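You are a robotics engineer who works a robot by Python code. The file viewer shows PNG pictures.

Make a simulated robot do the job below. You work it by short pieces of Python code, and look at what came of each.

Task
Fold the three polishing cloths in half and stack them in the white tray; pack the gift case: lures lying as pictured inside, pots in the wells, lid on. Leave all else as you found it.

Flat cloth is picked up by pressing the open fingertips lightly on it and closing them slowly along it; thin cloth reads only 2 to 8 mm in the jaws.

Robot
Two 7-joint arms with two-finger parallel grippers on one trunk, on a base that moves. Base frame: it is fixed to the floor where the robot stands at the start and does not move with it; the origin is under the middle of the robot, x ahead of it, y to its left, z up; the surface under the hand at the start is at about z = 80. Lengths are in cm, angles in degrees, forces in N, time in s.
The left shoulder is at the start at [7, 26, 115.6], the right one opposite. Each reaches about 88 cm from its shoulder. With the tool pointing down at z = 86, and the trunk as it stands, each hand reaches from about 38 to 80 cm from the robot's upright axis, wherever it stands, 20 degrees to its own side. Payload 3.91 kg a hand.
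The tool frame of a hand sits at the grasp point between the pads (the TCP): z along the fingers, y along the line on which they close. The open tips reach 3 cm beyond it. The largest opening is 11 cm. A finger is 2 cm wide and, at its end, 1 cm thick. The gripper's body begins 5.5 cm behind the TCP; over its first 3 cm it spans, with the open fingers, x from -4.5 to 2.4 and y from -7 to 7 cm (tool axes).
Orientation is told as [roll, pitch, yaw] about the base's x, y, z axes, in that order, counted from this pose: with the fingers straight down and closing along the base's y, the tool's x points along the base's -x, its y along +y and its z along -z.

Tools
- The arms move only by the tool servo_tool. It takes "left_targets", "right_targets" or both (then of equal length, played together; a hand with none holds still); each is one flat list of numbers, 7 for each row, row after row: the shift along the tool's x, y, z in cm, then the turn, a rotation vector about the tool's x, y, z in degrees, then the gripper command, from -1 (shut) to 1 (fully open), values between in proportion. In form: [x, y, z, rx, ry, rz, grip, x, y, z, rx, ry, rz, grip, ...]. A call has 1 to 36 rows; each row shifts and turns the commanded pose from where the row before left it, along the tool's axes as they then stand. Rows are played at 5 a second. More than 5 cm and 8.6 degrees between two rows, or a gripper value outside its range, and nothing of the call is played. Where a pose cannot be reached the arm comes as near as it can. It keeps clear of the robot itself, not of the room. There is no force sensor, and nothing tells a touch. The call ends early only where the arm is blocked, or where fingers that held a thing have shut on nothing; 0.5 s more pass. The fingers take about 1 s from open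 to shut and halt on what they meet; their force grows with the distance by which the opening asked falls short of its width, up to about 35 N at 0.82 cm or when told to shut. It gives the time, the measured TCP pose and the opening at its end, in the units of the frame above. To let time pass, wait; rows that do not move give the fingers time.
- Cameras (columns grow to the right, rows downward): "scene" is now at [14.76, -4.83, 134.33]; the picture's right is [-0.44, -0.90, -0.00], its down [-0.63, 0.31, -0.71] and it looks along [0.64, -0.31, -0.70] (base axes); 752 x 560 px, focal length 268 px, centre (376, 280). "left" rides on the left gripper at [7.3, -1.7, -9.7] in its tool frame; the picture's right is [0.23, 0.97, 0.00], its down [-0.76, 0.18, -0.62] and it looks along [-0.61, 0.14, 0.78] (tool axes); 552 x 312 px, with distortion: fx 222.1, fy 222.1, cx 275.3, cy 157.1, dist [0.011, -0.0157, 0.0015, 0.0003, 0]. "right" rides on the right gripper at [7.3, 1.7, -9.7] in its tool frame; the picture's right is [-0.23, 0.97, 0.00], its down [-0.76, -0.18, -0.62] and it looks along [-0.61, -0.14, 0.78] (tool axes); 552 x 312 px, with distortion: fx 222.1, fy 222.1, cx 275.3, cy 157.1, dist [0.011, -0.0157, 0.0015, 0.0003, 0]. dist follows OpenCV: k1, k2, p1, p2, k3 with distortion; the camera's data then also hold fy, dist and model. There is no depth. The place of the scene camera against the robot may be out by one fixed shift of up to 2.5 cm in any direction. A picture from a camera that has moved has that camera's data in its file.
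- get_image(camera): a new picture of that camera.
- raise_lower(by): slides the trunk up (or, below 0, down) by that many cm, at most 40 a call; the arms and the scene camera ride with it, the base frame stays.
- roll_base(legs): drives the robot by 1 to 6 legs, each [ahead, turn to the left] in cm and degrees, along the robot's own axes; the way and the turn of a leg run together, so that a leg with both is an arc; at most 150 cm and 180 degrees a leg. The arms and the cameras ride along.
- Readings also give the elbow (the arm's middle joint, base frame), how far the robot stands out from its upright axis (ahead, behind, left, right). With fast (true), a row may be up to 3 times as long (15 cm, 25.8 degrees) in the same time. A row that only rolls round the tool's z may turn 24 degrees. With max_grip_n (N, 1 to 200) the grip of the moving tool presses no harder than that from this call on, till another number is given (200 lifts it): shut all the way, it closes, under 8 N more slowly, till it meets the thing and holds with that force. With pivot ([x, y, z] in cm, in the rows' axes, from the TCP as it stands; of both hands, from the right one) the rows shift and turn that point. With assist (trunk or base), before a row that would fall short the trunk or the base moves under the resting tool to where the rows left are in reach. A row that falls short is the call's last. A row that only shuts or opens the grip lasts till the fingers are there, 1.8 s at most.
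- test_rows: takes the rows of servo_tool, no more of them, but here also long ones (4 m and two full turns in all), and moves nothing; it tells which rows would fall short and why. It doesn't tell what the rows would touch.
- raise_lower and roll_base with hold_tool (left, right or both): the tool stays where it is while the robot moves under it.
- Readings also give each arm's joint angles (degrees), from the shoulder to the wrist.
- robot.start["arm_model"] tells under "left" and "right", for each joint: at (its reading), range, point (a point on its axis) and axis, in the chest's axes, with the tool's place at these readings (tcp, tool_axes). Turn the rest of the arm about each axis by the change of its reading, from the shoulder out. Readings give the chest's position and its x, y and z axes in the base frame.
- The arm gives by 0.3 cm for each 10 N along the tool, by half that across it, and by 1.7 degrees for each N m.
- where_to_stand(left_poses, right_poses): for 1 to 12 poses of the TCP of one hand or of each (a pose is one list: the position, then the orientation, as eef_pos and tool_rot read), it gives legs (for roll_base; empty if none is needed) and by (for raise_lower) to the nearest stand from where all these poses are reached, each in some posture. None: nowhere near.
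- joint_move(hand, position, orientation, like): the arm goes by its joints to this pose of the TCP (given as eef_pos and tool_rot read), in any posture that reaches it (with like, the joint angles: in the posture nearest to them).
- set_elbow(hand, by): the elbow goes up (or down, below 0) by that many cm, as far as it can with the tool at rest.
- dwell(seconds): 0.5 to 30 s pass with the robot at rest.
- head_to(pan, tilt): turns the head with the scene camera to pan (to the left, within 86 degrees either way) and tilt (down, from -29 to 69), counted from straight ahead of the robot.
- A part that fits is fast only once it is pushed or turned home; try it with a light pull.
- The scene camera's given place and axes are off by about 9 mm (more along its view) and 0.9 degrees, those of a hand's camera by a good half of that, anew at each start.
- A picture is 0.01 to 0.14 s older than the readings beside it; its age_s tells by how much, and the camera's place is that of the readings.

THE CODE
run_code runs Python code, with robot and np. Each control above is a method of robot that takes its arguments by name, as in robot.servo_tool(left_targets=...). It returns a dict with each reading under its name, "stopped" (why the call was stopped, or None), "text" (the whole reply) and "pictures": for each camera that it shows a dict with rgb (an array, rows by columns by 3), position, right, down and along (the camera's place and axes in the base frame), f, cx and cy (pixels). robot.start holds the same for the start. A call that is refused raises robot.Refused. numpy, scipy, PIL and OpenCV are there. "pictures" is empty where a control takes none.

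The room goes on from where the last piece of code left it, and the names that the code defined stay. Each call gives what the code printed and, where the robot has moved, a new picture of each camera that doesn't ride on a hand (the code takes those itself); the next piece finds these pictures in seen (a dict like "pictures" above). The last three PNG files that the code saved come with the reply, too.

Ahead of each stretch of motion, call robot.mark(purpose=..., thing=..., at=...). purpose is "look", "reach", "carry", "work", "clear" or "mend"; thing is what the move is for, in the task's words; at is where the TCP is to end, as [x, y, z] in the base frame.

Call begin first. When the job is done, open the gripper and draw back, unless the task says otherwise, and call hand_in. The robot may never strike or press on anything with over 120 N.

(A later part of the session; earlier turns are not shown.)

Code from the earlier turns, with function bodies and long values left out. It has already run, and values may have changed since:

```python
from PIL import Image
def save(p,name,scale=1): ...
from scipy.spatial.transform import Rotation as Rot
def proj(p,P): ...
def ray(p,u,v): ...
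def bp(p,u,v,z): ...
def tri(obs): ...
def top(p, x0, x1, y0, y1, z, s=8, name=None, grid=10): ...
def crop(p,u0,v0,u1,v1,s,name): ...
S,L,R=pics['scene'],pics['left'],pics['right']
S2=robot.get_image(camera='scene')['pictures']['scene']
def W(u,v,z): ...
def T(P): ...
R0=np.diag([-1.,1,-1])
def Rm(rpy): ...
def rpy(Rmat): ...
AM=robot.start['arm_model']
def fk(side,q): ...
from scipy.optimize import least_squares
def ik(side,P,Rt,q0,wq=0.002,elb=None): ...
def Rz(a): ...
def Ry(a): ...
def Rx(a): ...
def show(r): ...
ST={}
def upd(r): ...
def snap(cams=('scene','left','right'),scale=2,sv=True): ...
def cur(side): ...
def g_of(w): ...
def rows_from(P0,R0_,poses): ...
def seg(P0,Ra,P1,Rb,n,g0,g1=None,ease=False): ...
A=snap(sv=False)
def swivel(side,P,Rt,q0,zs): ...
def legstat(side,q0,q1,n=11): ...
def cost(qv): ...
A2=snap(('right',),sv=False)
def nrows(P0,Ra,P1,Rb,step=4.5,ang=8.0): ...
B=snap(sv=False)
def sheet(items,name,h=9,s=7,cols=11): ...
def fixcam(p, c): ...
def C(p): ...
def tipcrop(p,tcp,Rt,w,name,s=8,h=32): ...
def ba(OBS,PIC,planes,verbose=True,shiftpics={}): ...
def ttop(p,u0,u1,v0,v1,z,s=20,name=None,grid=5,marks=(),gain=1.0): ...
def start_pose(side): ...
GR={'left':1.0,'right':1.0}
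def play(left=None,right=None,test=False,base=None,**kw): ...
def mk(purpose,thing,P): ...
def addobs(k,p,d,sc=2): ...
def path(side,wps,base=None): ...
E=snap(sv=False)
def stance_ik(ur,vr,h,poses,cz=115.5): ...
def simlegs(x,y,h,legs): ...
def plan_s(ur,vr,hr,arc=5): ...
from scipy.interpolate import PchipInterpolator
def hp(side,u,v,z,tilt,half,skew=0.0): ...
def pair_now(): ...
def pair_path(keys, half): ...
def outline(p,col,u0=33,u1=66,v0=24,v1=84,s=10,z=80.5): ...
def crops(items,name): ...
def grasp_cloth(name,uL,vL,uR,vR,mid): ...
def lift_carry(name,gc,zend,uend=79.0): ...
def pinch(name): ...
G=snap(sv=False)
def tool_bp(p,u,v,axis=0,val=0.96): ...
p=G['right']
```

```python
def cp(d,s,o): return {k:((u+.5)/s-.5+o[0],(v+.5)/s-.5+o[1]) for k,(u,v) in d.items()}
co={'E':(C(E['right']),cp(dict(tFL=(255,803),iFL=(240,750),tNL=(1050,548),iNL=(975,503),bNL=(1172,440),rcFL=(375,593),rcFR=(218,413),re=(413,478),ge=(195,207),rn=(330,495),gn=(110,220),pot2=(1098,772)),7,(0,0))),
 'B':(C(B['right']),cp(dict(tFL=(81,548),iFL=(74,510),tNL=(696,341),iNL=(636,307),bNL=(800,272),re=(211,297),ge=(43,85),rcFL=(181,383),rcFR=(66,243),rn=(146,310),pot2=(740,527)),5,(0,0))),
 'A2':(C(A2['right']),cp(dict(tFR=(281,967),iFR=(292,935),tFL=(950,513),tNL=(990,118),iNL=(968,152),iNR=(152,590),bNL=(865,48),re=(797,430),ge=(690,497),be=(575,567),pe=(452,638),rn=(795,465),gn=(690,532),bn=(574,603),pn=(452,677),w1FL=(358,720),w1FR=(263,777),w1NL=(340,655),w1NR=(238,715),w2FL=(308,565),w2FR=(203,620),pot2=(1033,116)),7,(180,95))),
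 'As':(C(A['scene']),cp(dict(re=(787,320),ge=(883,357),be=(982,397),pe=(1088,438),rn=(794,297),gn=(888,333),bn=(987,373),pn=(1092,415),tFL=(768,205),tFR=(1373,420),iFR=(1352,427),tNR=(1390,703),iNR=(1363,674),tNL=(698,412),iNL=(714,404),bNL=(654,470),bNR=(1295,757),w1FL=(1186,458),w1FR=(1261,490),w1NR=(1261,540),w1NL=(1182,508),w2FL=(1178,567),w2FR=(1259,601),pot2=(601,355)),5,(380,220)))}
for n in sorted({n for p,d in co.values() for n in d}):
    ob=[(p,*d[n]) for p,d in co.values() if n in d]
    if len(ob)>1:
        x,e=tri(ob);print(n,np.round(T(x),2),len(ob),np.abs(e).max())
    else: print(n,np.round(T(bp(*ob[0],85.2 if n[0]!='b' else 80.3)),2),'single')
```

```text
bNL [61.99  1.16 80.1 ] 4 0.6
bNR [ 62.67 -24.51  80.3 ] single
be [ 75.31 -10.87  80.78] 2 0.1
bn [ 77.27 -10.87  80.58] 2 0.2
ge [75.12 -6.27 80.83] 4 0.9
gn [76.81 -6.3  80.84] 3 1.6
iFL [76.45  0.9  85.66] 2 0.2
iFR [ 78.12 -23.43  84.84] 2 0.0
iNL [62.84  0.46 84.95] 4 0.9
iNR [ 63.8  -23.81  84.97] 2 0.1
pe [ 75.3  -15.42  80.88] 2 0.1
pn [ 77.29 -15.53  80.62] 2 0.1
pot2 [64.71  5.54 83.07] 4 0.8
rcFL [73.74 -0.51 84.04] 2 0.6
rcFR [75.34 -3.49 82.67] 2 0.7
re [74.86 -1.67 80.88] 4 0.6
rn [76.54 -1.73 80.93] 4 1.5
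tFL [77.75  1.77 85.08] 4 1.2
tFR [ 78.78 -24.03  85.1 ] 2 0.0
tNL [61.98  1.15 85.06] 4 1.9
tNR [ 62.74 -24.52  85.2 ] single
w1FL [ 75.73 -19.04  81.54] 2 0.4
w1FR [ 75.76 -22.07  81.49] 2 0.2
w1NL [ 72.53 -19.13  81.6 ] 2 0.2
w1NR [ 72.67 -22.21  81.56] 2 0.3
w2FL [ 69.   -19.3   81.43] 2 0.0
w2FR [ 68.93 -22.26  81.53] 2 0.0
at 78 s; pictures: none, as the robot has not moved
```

```python
crops([(S2,(305,48,355,108),9,1.2),(G['scene'],(422,82,492,152),9,1.2)],'c1.png')
for a,b in [((316,58),(441,91)),((341,62),(481,97)),((344,101),(470,143)),((319,96),(433,135))]:
    x,e=tri([(C(S2),*a),(C(G['scene']),*b)]);print('switch',np.round(T(x),1),np.abs(e).max())
for uv in [(145,507),(985,395)]:
    print('rail',np.round(tool_bp(G['right'],uv[0]/2,uv[1]/2,2,-5.5),2))
pb=B['right']
for uv in [(1075,428),(122,530)]: print('carriage open',np.round(tool_bp(pb,uv[0]/2,uv[1]/2,2,-5.5),2))
print('table far edge',[np.round(T(bp(C(E['left']),u/2,v/2,80.25)),1) for u,v in [(808,430),(1103,112)]])
def rp(u,v,z,yaw,tilt=0): return W(u,v,z),Rz(-15)@Ry(-tilt)@Rz(yaw)@R0
tasks=[('red',70.5,12.4,83.2,180,0),('redslot',70,-1.9,84.3,182,0),('green',76.4,27,83.2,262,12),('greenup',75,25,93,250,5),('blue',69,30.5,83.2,103,0),('blueup',69,28,93,110,0),('purple',36.8,-10,83.2,262,0),('purpleup',40,-10,93,250,0),('pslot',70.3,-15.7,84.3,182,0),
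 ('pot1',76,39.3,84,90,10),('well1',74.2,-20.6,84.5,92,5),('wellup',73,-20,92,92,5),('pot2',64.7,5.5,84,90,0),('lid',48.2,-14,85,92,0),('lidon',70.3,-11.4,90,92,0)]
def evalstance(ur,vr,h,verbose=False,cz=115.5):
    Rb=Rz(h-15);o=W(ur,vr,cz);out=[]
    for n,u,v,z,yaw,tl in tasks:
        P,Rt=rp(u,v,z,yaw,tl);P=Rb.T@(P-o);Rt=Rb.T@Rt
        q0=np.array([100,20,-118,90,-60,10,100-(yaw-90)+P[1]*0.8])
        a=ik('right',P,Rt,q0);rg=np.array(AM['right']['range']);mg=np.minimum(a[0]-rg[:,0],rg[:,1]-a[0])
        out.append((n,round(a[1],1),int(a[0][3]),int(mg.min())))
        if verbose: print(n,np.round(a[0]),round(a[1],2))
    return out
for st in [(10,26,0),(11,22,10),(10,30,-10),(12,20,15)]: print(st,evalstance(*st))
```

```text
switch [ 83.   75.2 118.6] 1.2
switch [ 84.3  67.3 118.3] 1.0
switch [ 84.3  67.2 109.4] 0.4
switch [ 82.4  75.3 110. ] 0.7
rail [ 2.05 -5.69 -5.5 ]
rail [ 2.    5.45 -5.5 ]
carriage open [ 1.04  6.87 -5.5 ]
carriage open [ 1.51 -6.69 -5.5 ]
table far edge [array([82.1, -2. , 80.2]), array([82.8, 30.9, 80.2])]
(10, 26, 0) [('red', np.float64(0.0), 73, 21), ('redslot', np.float64(0.0), 80, 19), ('green', np.float64(0.0), 48, 6), ('greenup', np.float64(0.0), 53, 9), ('blue', np.float64(0.0), 54, 4), ('blueup', np.float64(0.0), 63, 10), ('purple', np.float64(2.4), 143, 0), ('purpleup', np.float64(2.9), 143, 0), ('pslot', np.float64(0.0), 72, 14), ('pot1', np.float64(5.1), 36, 0), ('well1', np.float64(0.0), 60, 10), ('wellup', np.float64(0.0), 67, 12), ('pot2', np.float64(0.0), 94, 22), ('lid', np.float64(0.0), 127, 15), ('lidon', np.float64(0.0), 77, 17)]
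(11, 22, 10) [('red', np.float64(0.0), 87, 22), ('redslot', np.float64(0.0), 95, 21), ('green', np.float64(0.0), 62, 19), ('greenup', np.float64(0.0), 66, 19), ('blue', np.float64(0.0), 65, 16), ('blueup', np.float64(0.0), 74, 17), ('purple', np.float64(6.7), 143, 0), ('purpleup', np.float64(8.0), 143, 0), ('pslot', np.float64(0.0), 89, 17), ('pot1', np.float64(1.8), 37, 0), ('well1', np.float64(0.0), 79, 16), ('wellup', np.float64(0.0), 85, 13), ('pot2', np.float64(0.0), 107, 21), ('lid', np.float64(0.0), 140, 3), ('lidon', np.float64(0.0), 94, 14)]
(10, 30, -10) [('red', np.float64(0.0), 60, 13), ('redslot', np.float64(0.0), 65, 13), ('green', np.float64(1.5), 36, 0), ('greenup', np.float64(0.9), 45, 0), ('blue', np.float64(1.8), 42, 0), ('blueup', np.float64(0.2), 49, 0), ('purple', np.float64(0.0), 139, 4), ('purpleup', np.float64(0.0), 139, 4), ('pslot', np.float64(0.0), 53, 2), ('pot1', np.float64(7.8), 31, 0), ('well1', np.float64(0.0), 29, 0), ('wellup', np.float64(0.0), 45, 0), ('pot2', np.float64(0.0), 82, 21), ('lid', np.float64(0.0), 115, 19), ('lidon', np.float64(0.0), 60, 7)]
(12, 20, 15) [('red', np.float64(0.0), 94, 21), ('redslot', np.float64(0.0), 103, 20), ('green', np.float64(0.0), 69, 22), ('greenup', np.float64(0.0), 74, 17), ('blue', np.float64(0.0), 72, 21), ('blueup', np.float64(0.0), 80, 15), ('purple', np.float64(8.9), 143, 0), ('purpleup', np.float64(10.8), 143, 0), ('pslot', np.float64(0.0), 97, 17), ('pot1', np.float64(0.0), 38, 0), ('well1', np.float64(0.0), 88, 18), ('wellup', np.float64(0.0), 93, 8), ('pot2', np.float64(0.0), 113, 20), ('lid', np.float64(1.1), 143, 0), ('lidon', np.float64(0.0), 102, 11)]
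at 78 s; pictures: c1.png
```

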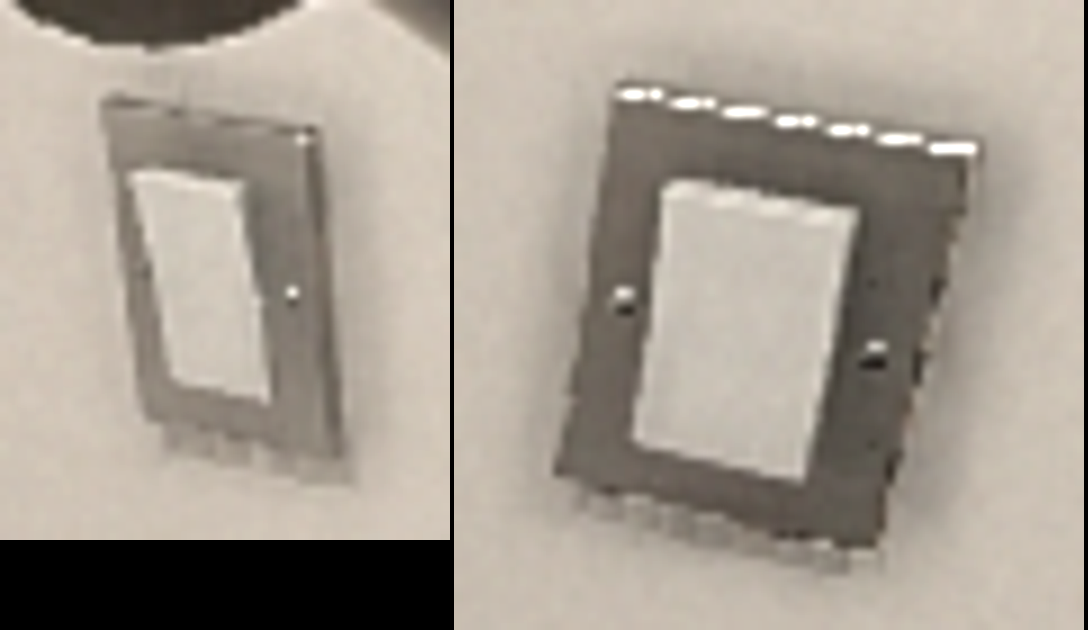

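```python
def rp2(u,v,z,yaw,lean=0,tilt=0):
    # lean: about the closing line, wrist toward the tool's -x side
    return W(u,v,z),Rz(-15)@Ry(-tilt)@Rz(yaw)@Ry(lean)@R0
P_,R_=rp2(0,0,0,180,15);print(np.round(T(R_[:,2]),2),np.round(T(R_[:,0]),2))
tasks2=[('green',76.4,27,83.2,262,0,10),('blue',69,30.5,83.2,103,0,0),('purple',36.8,-10,83.2,262,15,0),('purpleup',42,-10,92,250,15,0),('pslot',70.3,-15.7,84.3,182,0,0),
 ('pot1',74.8,39.3,83.8,180,28,0),('pot1up',73,37,90,180,28,0),('well1',74.2,-20.6,84.5,92,0,0),('wellup',73,-20,92,92,0,0),('lid',48.2,-14,85,92,0,0),('lidup',49,-14,93,92,0,0)]
def evalstance(ur,vr,h,cz=115.5,verbose=False):
    Rb=Rz(h-15);o=W(ur,vr,cz);out=[]
    for n,u,v,z,yaw,ln,tl in tasks2:
        P,Rt=rp2(u,v,z,yaw,ln,tl);P=Rb.T@(P-o);Rt=Rb.T@Rt
        q0=np.array([100,20,-118,90,-60,10,100-(yaw-90)+P[1]*0.8])
        a=ik('right',P,Rt,q0);rg=np.array(AM['right']['range']);mg=np.minimum(a[0]-rg[:,0],rg[:,1]-a[0])
        out.append('%s %.1f j4=%d m%d'%(n,a[1],a[0][3],mg.min()))
        if verbose: print(n,np.round(a[0]),round(a[1],2))
    return out
for st in [(8,26,5),(8,27,10),(10,28,5),(9,26,8,120),(10,27,8,122)]: print(st,evalstance(*st))
```

```text
[ 0.26 -0.   -0.97] [ 0.97 -0.    0.26]
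(8, 26, 5) ['green 0.0 j4=47 m9', 'blue 0.0 j4=55 m10', 'purple 0.5 j4=143 m0', 'purpleup 0.6 j4=143 m0', 'pslot 0.0 j4=72 m14', 'pot1 0.0 j4=37 m0', 'pot1up 0.0 j4=61 m5', 'well1 0.0 j4=52 m3', 'wellup 0.0 j4=59 m6', 'lid 0.0 j4=127 m11', 'lidup 0.0 j4=129 m1']
(8, 27, 10) ['green 0.0 j4=59 m17', 'blue 0.0 j4=66 m21', 'purple 0.1 j4=143 m0', 'purpleup 0.3 j4=143 m0', 'pslot 0.0 j4=76 m14', 'pot1 0.0 j4=57 m8', 'pot1up 0.0 j4=71 m14', 'well1 0.0 j4=56 m7', 'wellup 0.0 j4=63 m8', 'lid 0.0 j4=129 m5', 'lidup 0.0 j4=132 m0']
(10, 28, 5) ['green 0.0 j4=59 m17', 'blue 0.0 j4=66 m16', 'purple 0.1 j4=143 m0', 'purpleup 0.1 j4=143 m0', 'pslot 0.0 j4=76 m14', 'pot1 0.0 j4=57 m3', 'pot1up 0.0 j4=71 m9', 'well1 0.0 j4=56 m6', 'wellup 0.0 j4=63 m8', 'lid 0.0 j4=129 m8', 'lidup 0.0 j4=131 m0']
(9, 26, 8, 120) ['green 0.0 j4=53 m14', 'blue 0.0 j4=60 m16', 'purple 0.0 j4=141 m2', 'purpleup 0.1 j4=143 m0', 'pslot 0.0 j4=75 m14', 'pot1 0.0 j4=48 m2', 'pot1up 0.0 j4=66 m9', 'well1 0.0 j4=56 m8', 'wellup 0.0 j4=65 m10', 'lid 0.0 j4=127 m16', 'lidup 0.0 j4=132 m2']
(10, 27, 8, 122) ['green 0.0 j4=56 m15', 'blue 0.0 j4=63 m18', 'purple 0.0 j4=138 m5', 'purpleup 0.1 j4=143 m0', 'pslot 0.0 j4=76 m14', 'pot1 0.0 j4=52 m4', 'pot1up 0.0 j4=69 m10', 'well1 0.0 j4=57 m9', 'wellup 0.0 j4=67 m11', 'lid 0.0 j4=126 m17', 'lidup 0.0 j4=131 m4']
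at 78 s; pictures: none, as the robot has not moved
```

```python
def pose_of(k):
    u,v,z,yaw,tilt,roll=k[:6]
    return W(u,v,z),Rz(-15)@Ry(-tilt)@Rx(roll)@Rz(yaw)@R0
def key_now(side,yaw_hint,cmd=None):
    P,Rr=cmd or cur(side);M=Rz(15)@Rr@R0.T
    a,b,c=Rot.from_matrix(M).as_euler('YXZ',degrees=True)
    c+=360*np.round((yaw_hint-c)/360)
    return [*T(P),c,-a,b,(GR[side]+1)*5.5]
def kpath(keys,speeds=4.0,ang=8.0,n=None):
    # keys: u,v,z,yaw,tilt,roll,opening ; speeds: cm per row for each leg
    k=np.array(keys,float);sp=np.broadcast_to(np.array(speeds,float),(len(k)-1,))
    d=np.diff(k,axis=0);dt=np.maximum(np.maximum(np.linalg.norm(d[:,:3],axis=1)/sp,np.linalg.norm(d[:,3:6],axis=1)/ang),np.maximum(np.abs(d[:,6])/2.0,0.5))
    t=np.concatenate([[0],np.cumsum(dt)]);f=PchipInterpolator(t,k)
    ts=np.linspace(0,t[-1],600);K=f(ts);dK=np.diff(K,axis=0)
    c=np.maximum(np.diff(ts),np.maximum(np.linalg.norm(dK[:,:3],axis=1)/4.7,np.linalg.norm(dK[:,3:6],axis=1)/8.2))
    s=np.concatenate([[0],np.cumsum(c)]);n=n or int(np.ceil(s[-1]-1e-6))
    return [(*pose_of(x),g_of(x[6])) for x in f(np.interp(np.linspace(0,s[-1],n+1)[1:],s,ts))]
def base_uvh():
    x,y,h=ST['robot x, y, heading'];t=T([x,y,0]);return t[0],t[1],h+15
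def rel2tab(x,y):
    u,v,h=base_uvh();c,s=np.cos(np.radians(h)),np.sin(np.radians(h));return u+c*x-s*y,v+s*x+c*y
hb=base_uvh()[2]
kr=key_now('right',90);kl=key_now('left',-90);print(np.round(kr,1),np.round(kl,1))
pr=kpath([kr,[*rel2tab(45,-16),96,180,10,0,4],[*rel2tab(36.5,-23.1),95,282+hb,0,0,5]])
pl=kpath([kl,[*rel2tab(47,24),98,-85,12,0,7],[*rel2tab(36,38),101,-78,0,0,11]],n=14)
pl=pl+[pl[-1]]*(len(pr)-len(pl));print(len(pr))
mk('reach','purple lure',pr[-1][0])
if play(pl,pr,test=True): play(pl,pr)
print(ST['stands out'],ST['left_elbow'],ST['right_elbow'])
H=snap(sv=False);crop(H['scene'],370,210,560,350,6,'c1.png')
```

```text
[61.3 49.7 92.5 90.1 25.  -0.3  2.5] [ 61.3  69.3  92.4 -89.9  25.2  -0.    2.5]
26
every row is in reach
left at [ 34.31  90.07 101.14] err [0.14 0.03 0.14] roterr [ 0.   0.2 -0.1] w 11.0 q [139.8, 59.0, -127.6, 137.1, -77.5, 21.3, 71.0]
right at [48.32 30.57 94.9 ] err [ 0.02 -0.02 -0.1 ] roterr [0.1 0.1 0.3] w 4.79 q [122.5, 32.9, -121.5, 141.7, -61.4, 7.5, -89.0]
t 83.6 stopped: None
["left joints allow a turn about the tool's z of: [240.0, -100.0]", "right joints allow a turn about the tool's z of: [260.0, -80.0]"]
[43.0, 28.0, 65.0, 52.0] [43.1, 97.8, 131.0] [53.2, -4.1, 132.2]
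at 84 s; pictures: scene, c1.png
```

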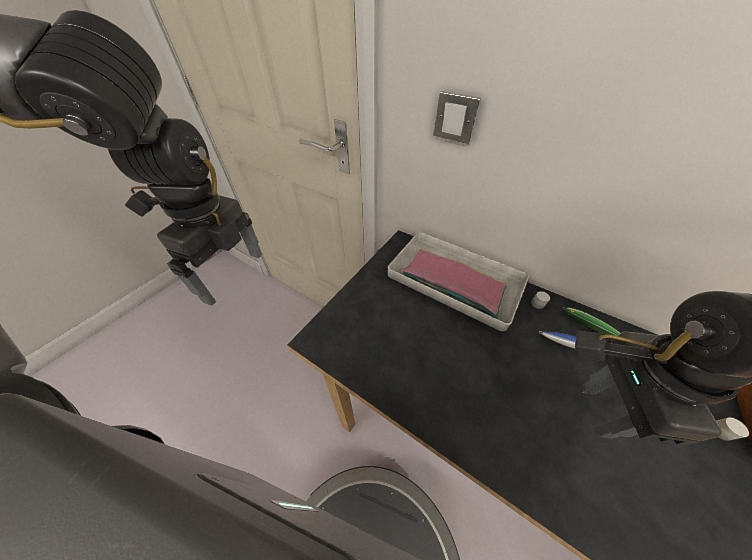

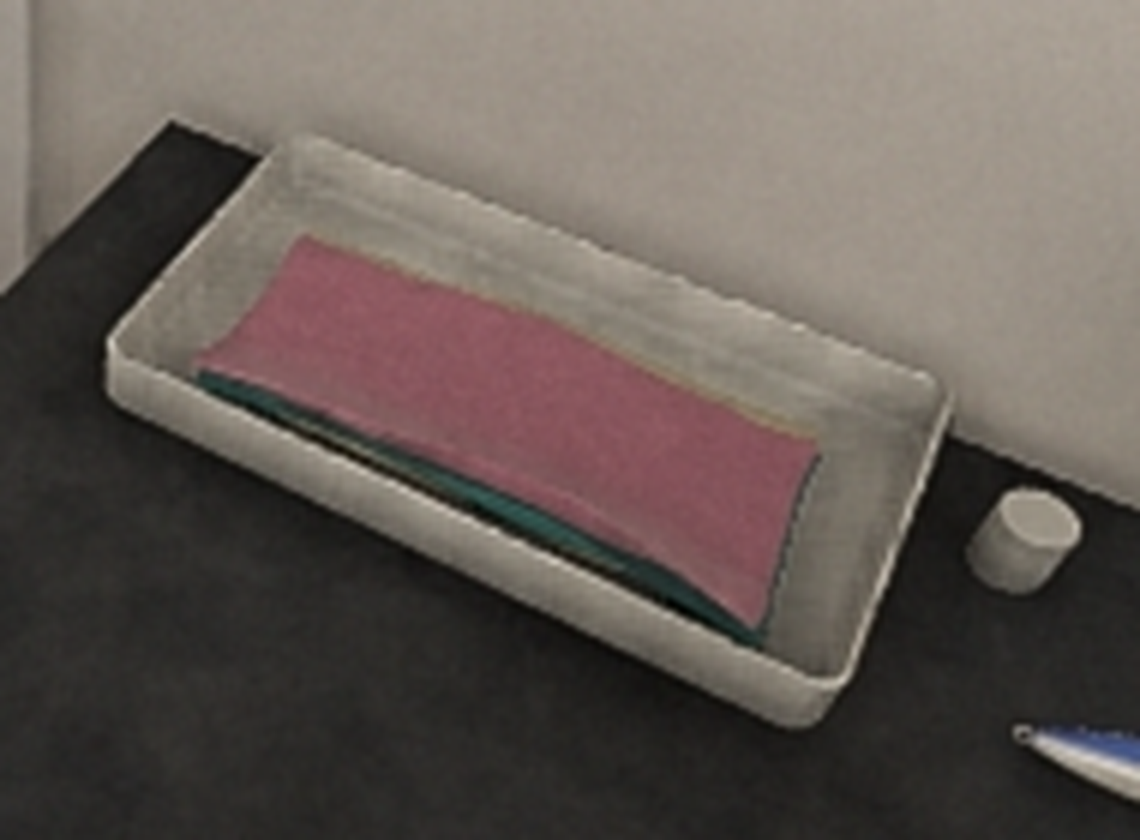

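```python
def plan_s2(ur,vr,hr,a0=1,a1=5):
    x,y,h=ST['robot x, y, heading'];tg=W(ur,vr,0);hf=hr-15
    L=lambda p:[[a0,float(p[0])],[float(p[1]),0],[a1,float(hf-h-p[0])]]
    def f(p):
        xx,yy,_=simlegs(x,y,h,L(p));return [xx-tg[0],yy-tg[1]]
    g=np.degrees(np.arctan2(tg[1]-y,tg[0]-x))-h
    return L(least_squares(f,[g,np.hypot(tg[0]-x,tg[1]-y)-a0-a1]).x)
legs=plan_s2(10.5,24,-20);print(legs)
mk('reach','purple lure',W(36.8,-10,95))
r=upd(robot.roll_base(legs=legs));print(r['stopped'],np.round(base_uvh(),1),np.round(key_now('right',262),1))
mk('look','gift case',cur('right')[0])
r=upd(robot.head_to(pan=-22,tilt=47))
H=snap(sv=False);save(H['right'],'right.png',2);save(H['scene'],'scene.png',2)
```

```text
[[1, -104.23219426328772], [16.550145671802746, 0], [5, 71.33219426328773]]
None [ 10.7  24.  -19.4] [ 3.750e+01 -1.010e+01  9.490e+01  2.625e+02 -1.000e-01  1.000e-01
  5.000e+00]
at 94 s; pictures: scene, right.png, scene.png
```

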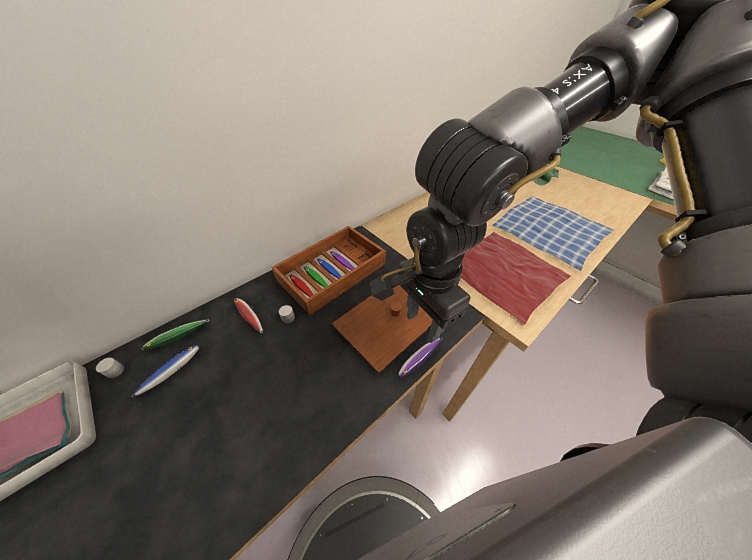

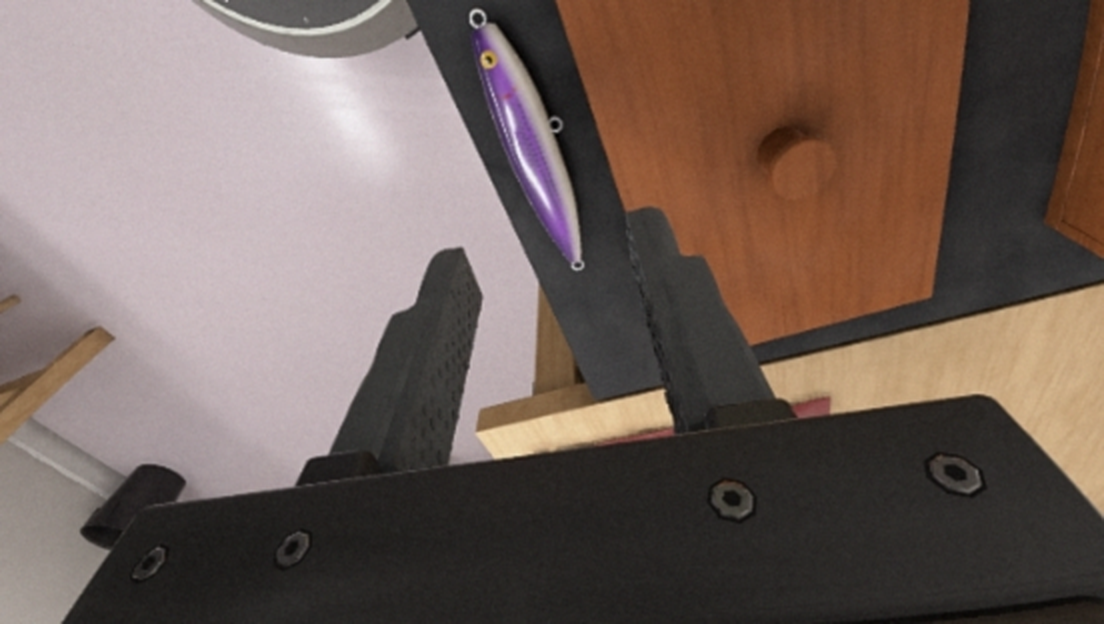

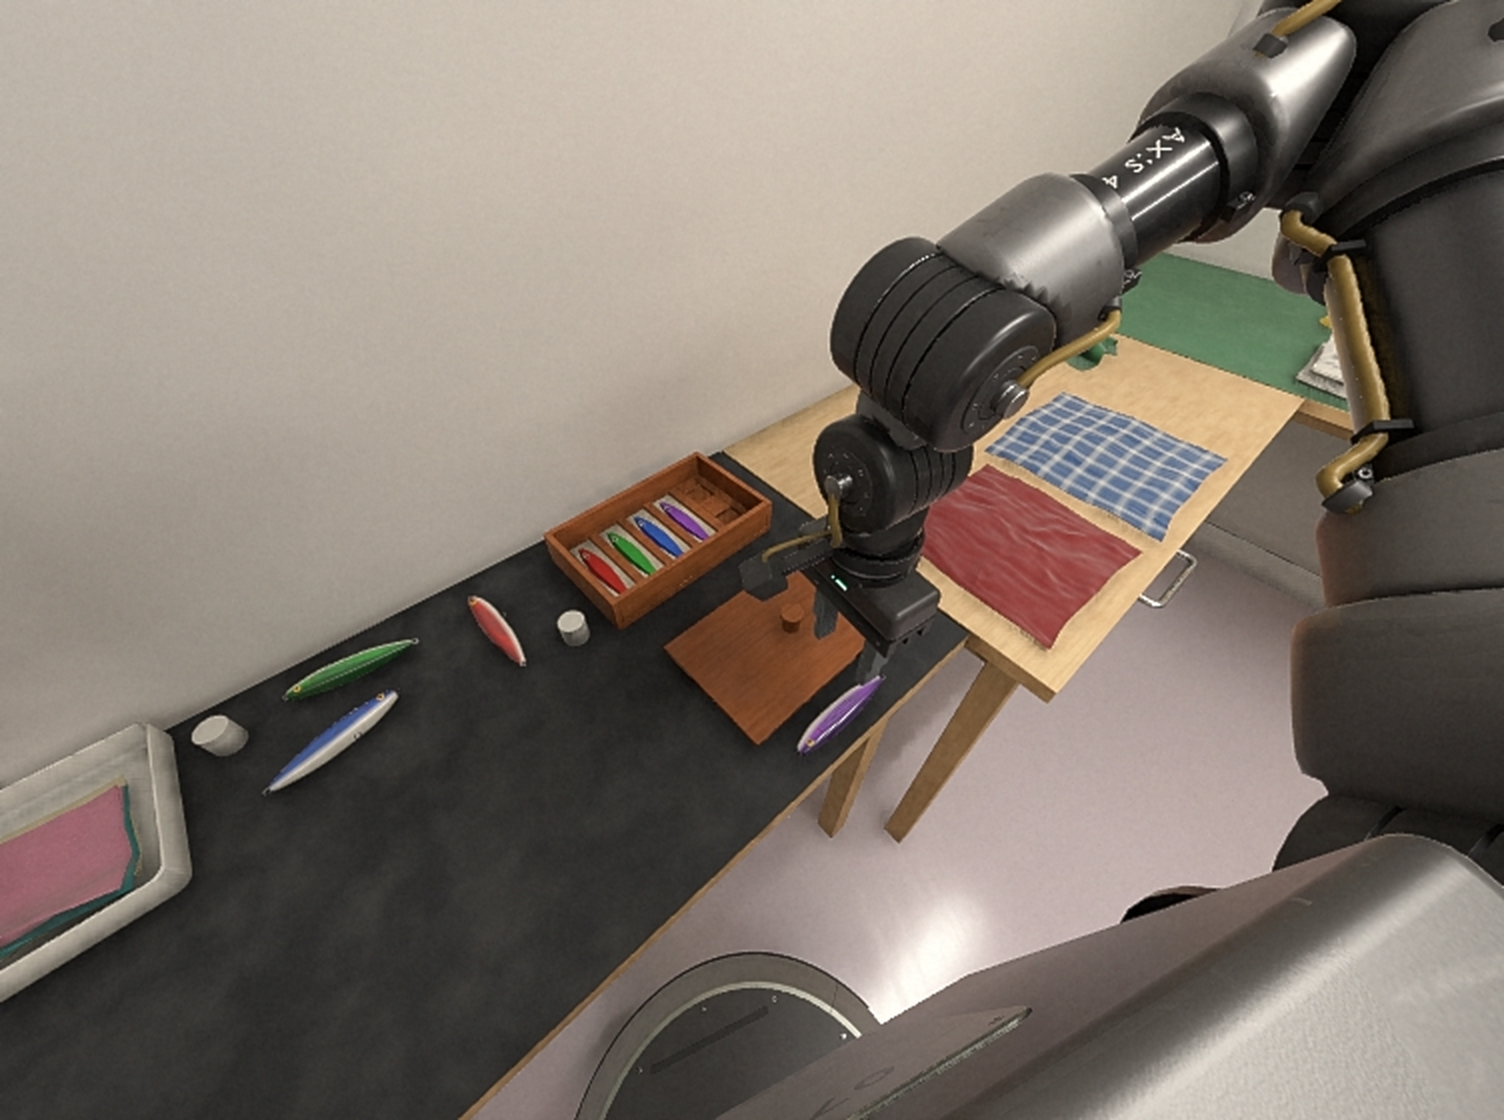

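```python
np.set_printoptions(suppress=True,linewidth=150)
h2=lambda u,v:((u+.5)/2-.5,(v+.5)/2-.5)
print('nose old',*[np.round(T(x),2) if i==0 else x for i,x in enumerate(tri([(C(S2),*h2(996,846)),(C(L),*h2(376,104))]))])
print('eye old',*[np.round(T(x),2) if i==0 else x for i,x in enumerate(tri([(C(S2),*h2(1016,856)),(C(L),*h2(351,94))]))])
Hs,Hr=C(H['scene']),C(H['right'])
print('nose',*[np.round(T(x),2) if i==0 else x for i,x in enumerate(tri([(Hs,*h2(803,753)),(Hr,*h2(477.5,17))]))])
print('knob',*[np.round(T(x),2) if i==0 else x for i,x in enumerate(tri([(Hs,*h2(794,613)),(Hr,*h2(804,169))]))])
print('lidFR',np.round(T(bp(Hr,*h2(932,297),81.2)),2))
ttop(H['right'],32,44,-19,-1,81.25,60,'c1.png',grid=1,gain=1.2);
```

```text
nose old [36.74 -4.03 80.41] [array([0.4, 0.1]), array([0.5, 0.1])]
eye old [36.6  -5.52 81.22] [array([0.2, 0. ]), array([ 0.2, -0. ])]
nose [36.28 -4.11 80.06] [array([ 0.1, -0. ]), array([ 0.1, -0.3])]
knob [ 49.77 -16.47  79.69] [array([ 0.8, -0.5]), array([ 0.2, -2.2])]
lidFR [ 56.4 -27.3  81.2]
at 94 s; pictures: c1.png
```

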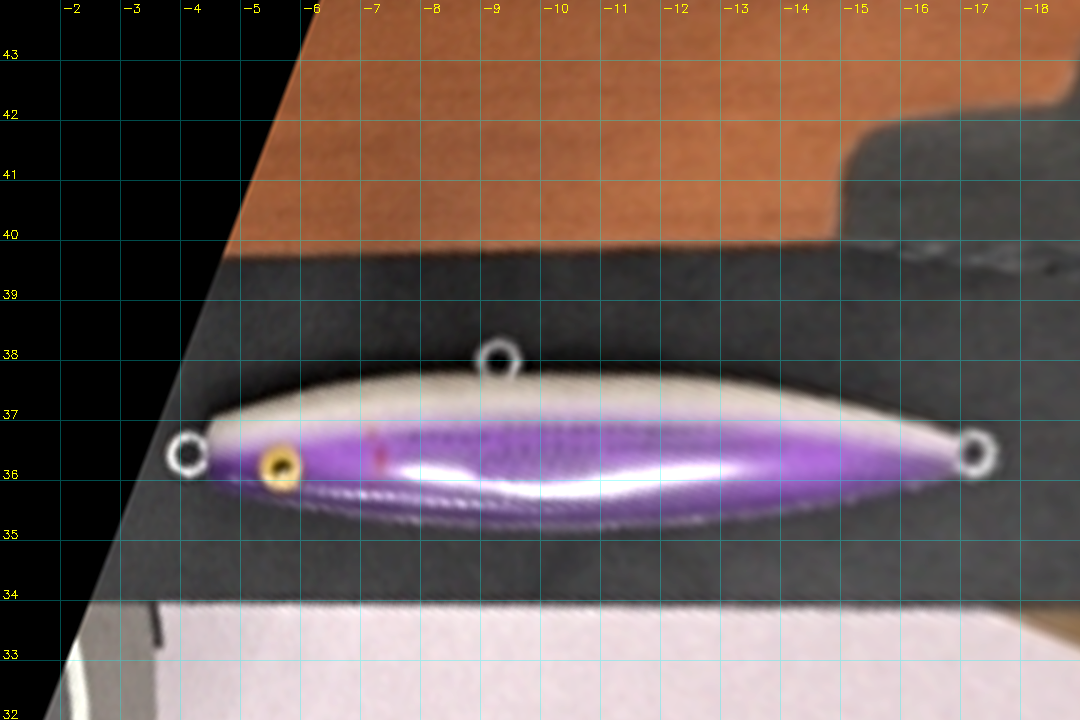

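```python
def go(keys,purpose,thing,speeds=4.0,hint=None,cmd=None,side='right',pad=0,**kw):
    k0=key_now(side,keys[0][3] if hint is None else hint,cmd)
    ps=kpath([k0]+keys,speeds);ps+= [ps[-1]]*pad
    b={side:cmd} if cmd else None
    for i in range(0,len(ps),36):
        part=ps[i:i+36]
        if not play(test=True,base=b,**{side:part}): return None
        if i==0: mk(purpose,thing,ps[-1][0])
        r=play(base=b,**{side:part},**kw);b={side:part[-1][:2]}
        if r['stopped']: break
    return r
go([[36.47,-10.7,86,270,0,0,3.9],[36.47,-10.7,83.35,270,0,0,3.9]],'reach','purple lure',[3,1.0])
I=snap(('right',),sv=False);save(I['right'],'right.png',2)
ttop(I['right'],32,44,-19,-1,81.1,60,'c1.png',grid=1,gain=1.2);
```

```text
every row is in reach
right at [ 36.47 -10.7   83.32] err [ 0.    0.   -0.03] roterr [-0.2  0.1 -0.3] w 3.89 q [103.6, 31.7, -127.1, 137.3, -60.8, -13.0, -100.8]
t 95.6 stopped: None
["right joints allow a turn about the tool's z of: [270.0, -70.0]"]
at 96 s; pictures: scene, right.png, c1.png
```

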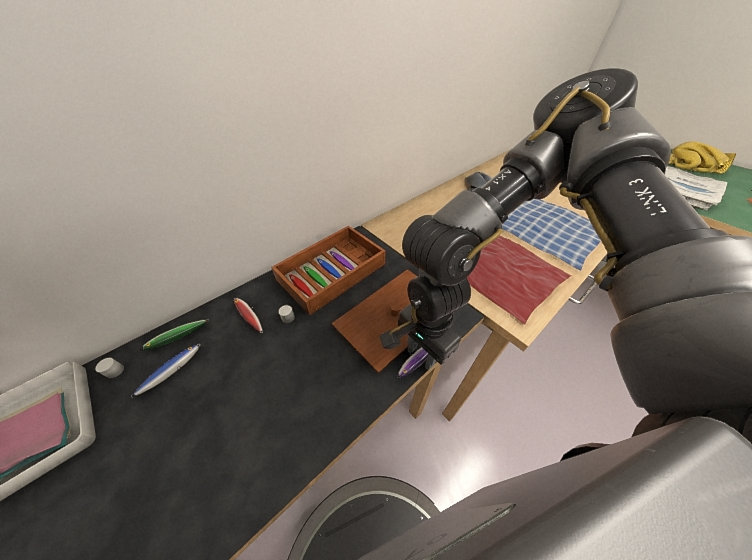

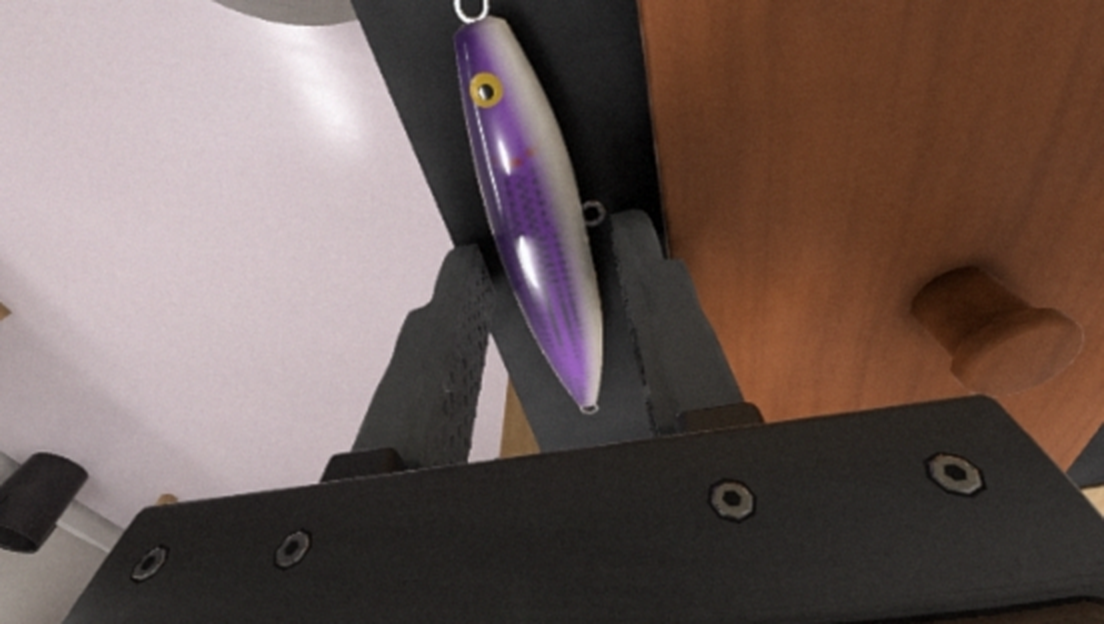

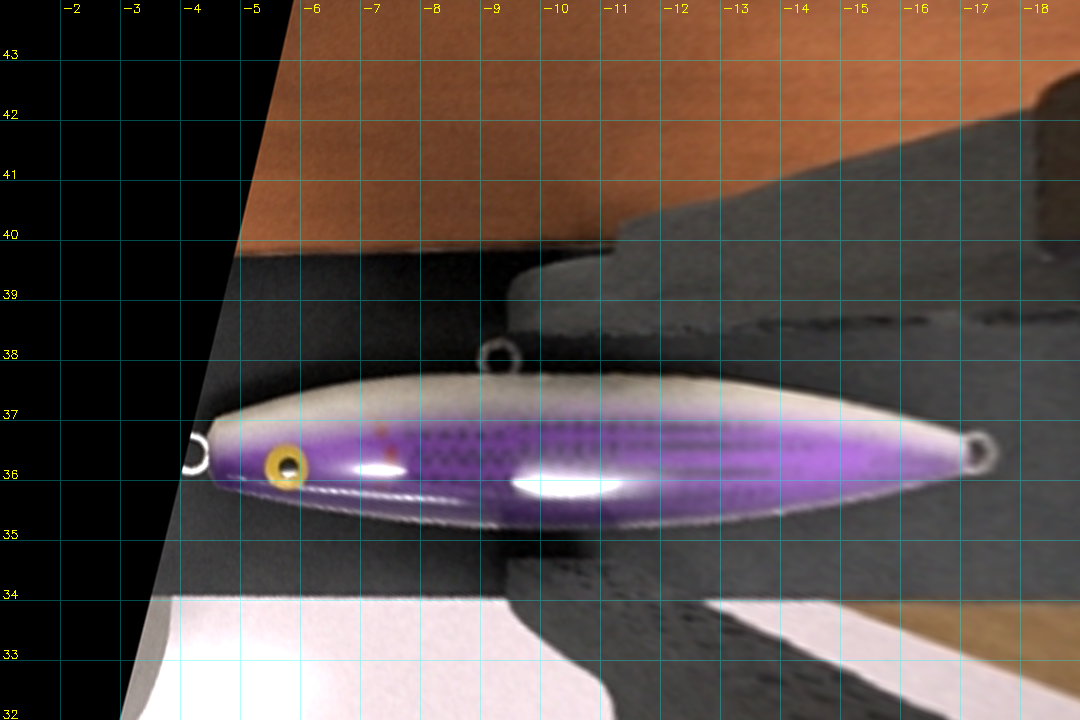

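```python
def grip(thing,N=15,side='right'):
    mk('reach',thing,cur(side)[0])
    r=upd(robot.servo_tool(**{side+'_targets':[0,0,0,0,0,0,-1]},max_grip_n=N));GR[side]=-1
    print('width',r[side+'_width'],r['stopped'],np.round(T(cur(side)[0]),2));return r[side+'_width']
w=grip('purple lure')
if 2.0<w<3.0:
    go([[36.6,-10.7,86.5,270,0,0,0],[40,-11,91,255,0,0,0]],'carry','purple lure',[1.6,3])
I2=snap(('right',),sv=False);save(I2['right'],'right.png',2)
```

```text
width 2.41 None [ 36.51 -10.69  83.37]
every row is in reach
right at [ 39.96 -11.05  91.  ] err [-0.04 -0.05  0.  ] roterr [0.2 0.1 0.1] w 2.41 q [115.5, 32.4, -123.0, 134.9, -62.0, 2.8, -87.7]
t 98.6 stopped: None
["right joints allow a turn about the tool's z of: [260.0, -80.0]"]
at 99 s; pictures: scene, right.png
```

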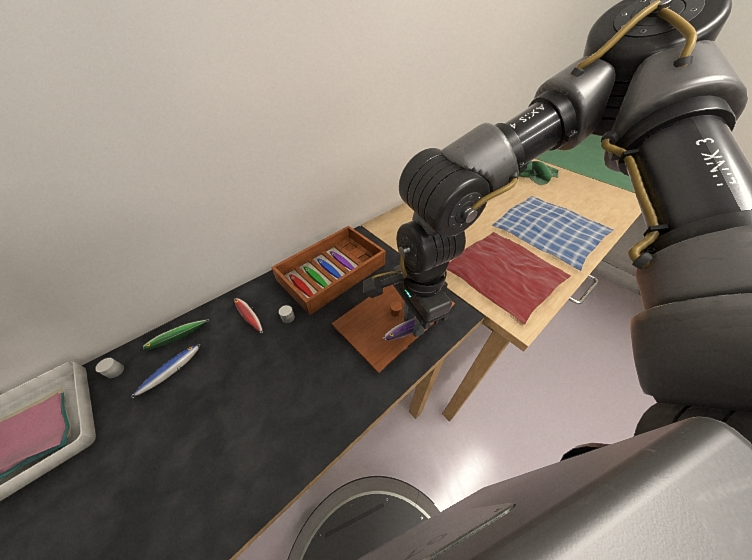

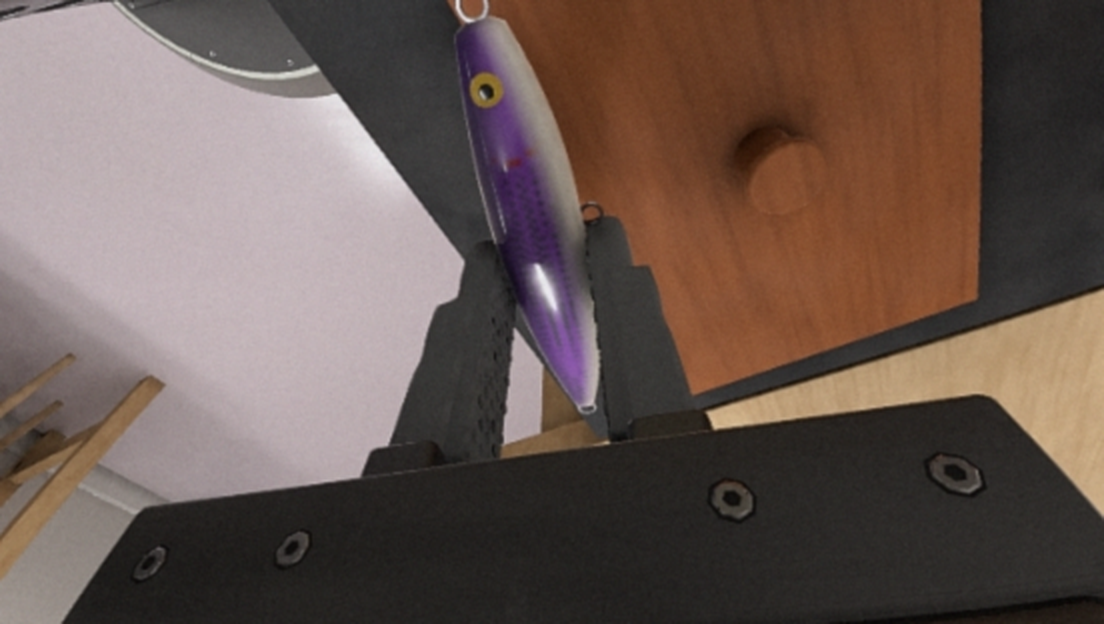

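```python
k0=key_now('right',255)
keys=[[55,-14,92,210,0,0,0],[69.6,-15.8,90.5,181.7,0,0,0]]
ps=kpath([k0]+keys+[[70.3,-15.8,84.2,181.7,0,0,0]],[4,3.5,2])
if play(right=ps,test=True): go(keys,'carry','purple lure',[4,3.5],hint=255)
J=snap(('right','scene'),sv=False);save(J['right'],'right.png',2)
Image.fromarray(np.hstack([ttop(J['right'],60,82,-27,-3,z,30,grid=1,gain=1.3) for z in (80.8,85.1)])).save('c1.png')
```

```text
every row is in reach
every row is in reach
right at [ 69.47 -15.97  90.6 ] err [-0.13 -0.17  0.1 ] roterr [ 0.1 -0.2 -0.2] w 2.41 q [101.8, 0.9, -134.2, 44.0, -65.0, 39.1, -63.6]
t 101.1 stopped: None
["right joints allow a turn about the tool's z of: [250.0, -120.0]"]
at 101 s; pictures: scene, right.png, c1.png
```

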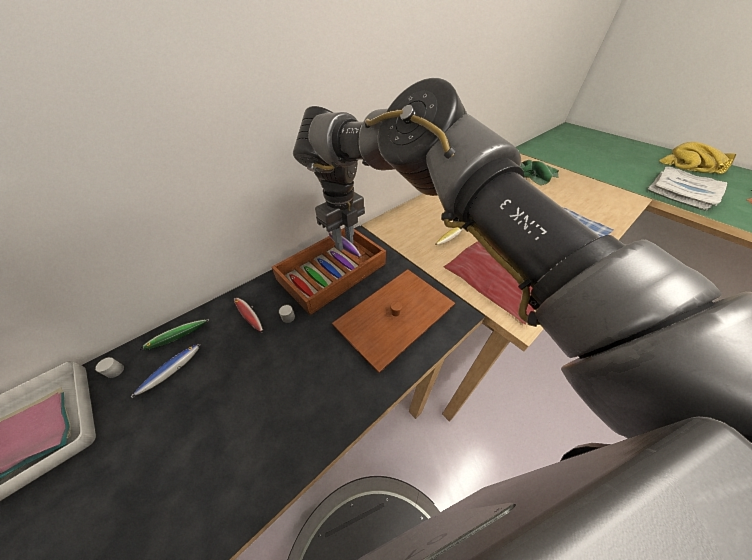

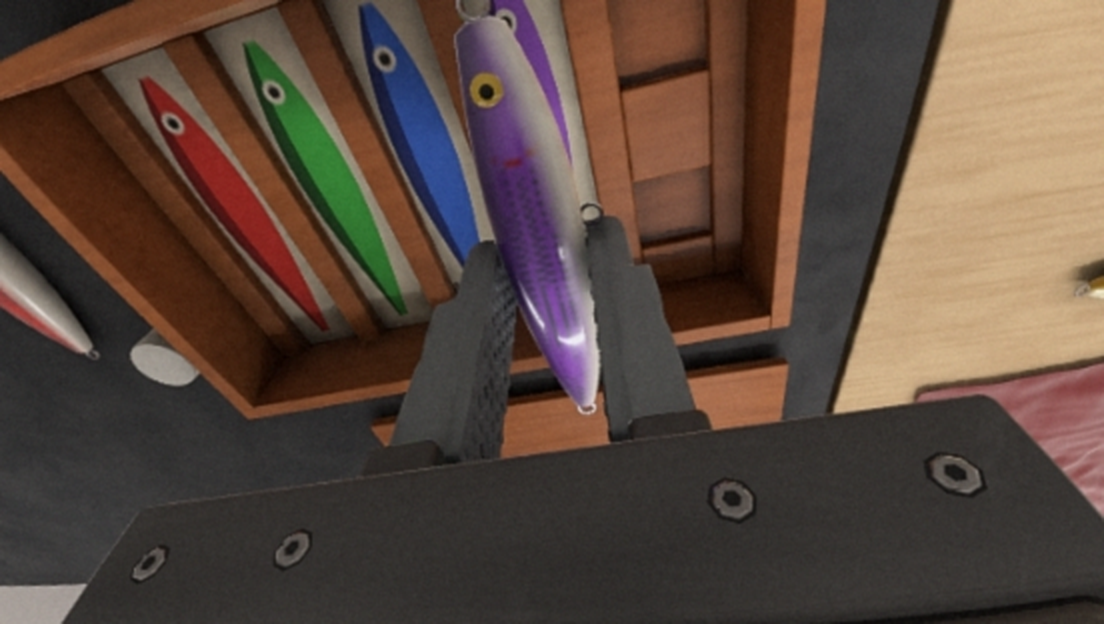

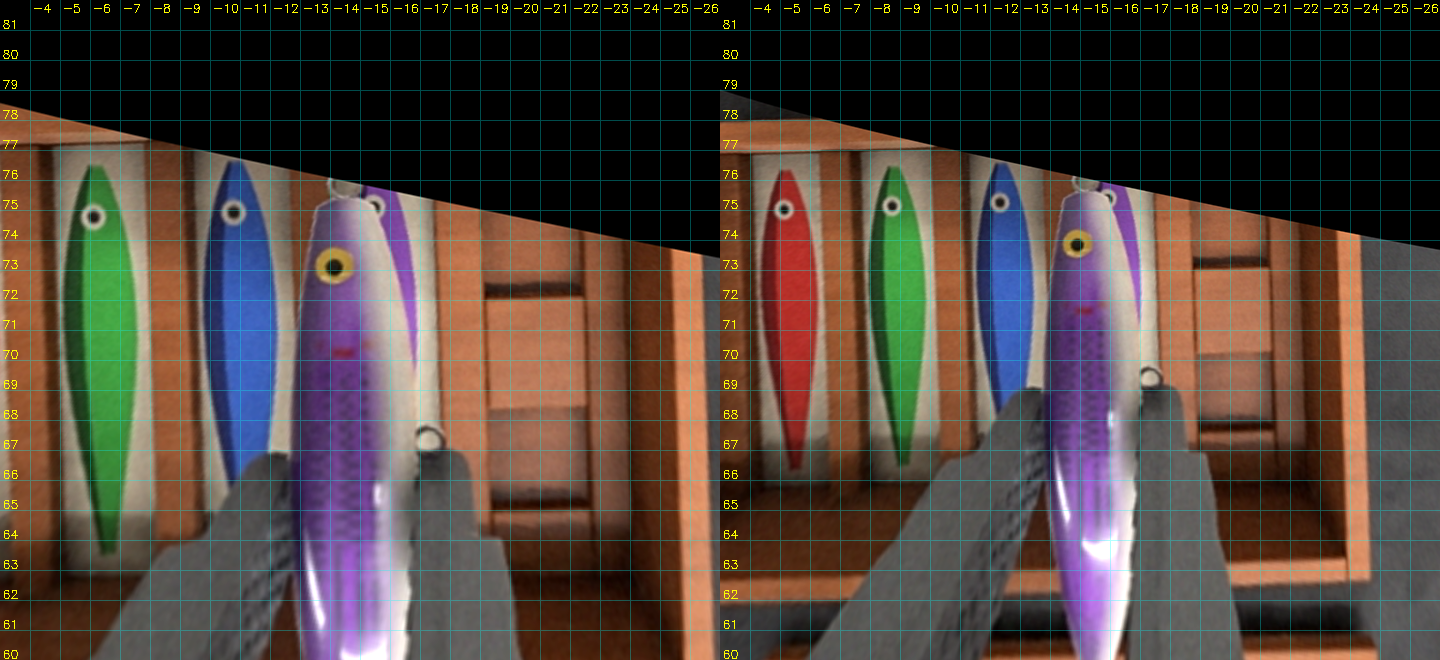

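```python
def in_hand(p,nose,tail,zt=2.3):
    a=tool_bp(p,*h2(*nose),2,zt);b=tool_bp(p,*h2(*tail),2,zt)
    c=(a+b)/2;ang=np.degrees(np.arctan2(a[1]-b[1],a[0]-b[0]));print('nose',np.round(a,2),'tail',np.round(b,2),'centre',np.round(c,2),'ang',round(ang,1));return c,ang
c,ang=in_hand(J['right'],(473,5),(586,407))
Jr=C(J['right'])
for n,uv,z in [('gn',(249,42),80.82),('gt',(404,314),80.82),('rn',(145,78),80.82),('rt',(326,330),80.82),('bn',(365,4),80.82),('re',(173,123),80.82),('ge',(273,92),80.82),('be',(385,58),80.82),('pe',(506,20),80.82),('tNR',(790,326),85.1),('iNR',(771,316),85.1),('tNL',(246,419),85.1),('iNL',(253,405),85.1)]:
    print(n,np.round(T(bp(Jr,*h2(*uv),z)),2))
```

```text
nose [ 6.55 -0.09  2.3 ] tail [-6.49 -0.16  2.3 ] centre [ 0.03 -0.13  2.3 ] ang 0.3
gn [76.46 -6.22 80.82]
gt [63.54 -6.64 80.82]
rn [76.3  -1.58 80.82]
rt [63.36 -1.97 80.82]
bn [ 76.62 -10.86  80.82]
re [74.61 -1.49 80.82]
ge [74.77 -6.12 80.82]
be [ 74.94 -10.84  80.82]
pe [ 75.15 -15.51  80.82]
tNR [ 62.63 -24.73  85.1 ]
iNR [ 63.34 -23.91  85.1 ]
tNL [61.74  1.51 85.1 ]
iNL [62.64  0.5  85.1 ]
at 101 s; pictures: none, as the robot has not moved
```

```python
go([[70.28,-15.78,88.0,181.7,0,0,0]],'carry','purple lure',1.3,pad=1)
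J2=snap(('right',),sv=False);save(J2['right'],'right.png',2)
Image.fromarray(np.hstack([ttop(J2['right'],60,80,-25,-5,z,35,grid=1,gain=1.3) for z in (80.8,85.1)])).save('c1.png')
```

```text
every row is in reach
right at [ 70.37 -15.75  87.97] err [ 0.09  0.03 -0.03] roterr [ 0.1 -0.2 -0.2] w 2.41 q [98.1, -1.7, -137.5, 38.3, -62.5, 41.5, -63.9]
t 102.4 stopped: None
["right joints allow a turn about the tool's z of: [250.0, -120.0]"]
at 102 s; pictures: scene, right.png, c1.png
```

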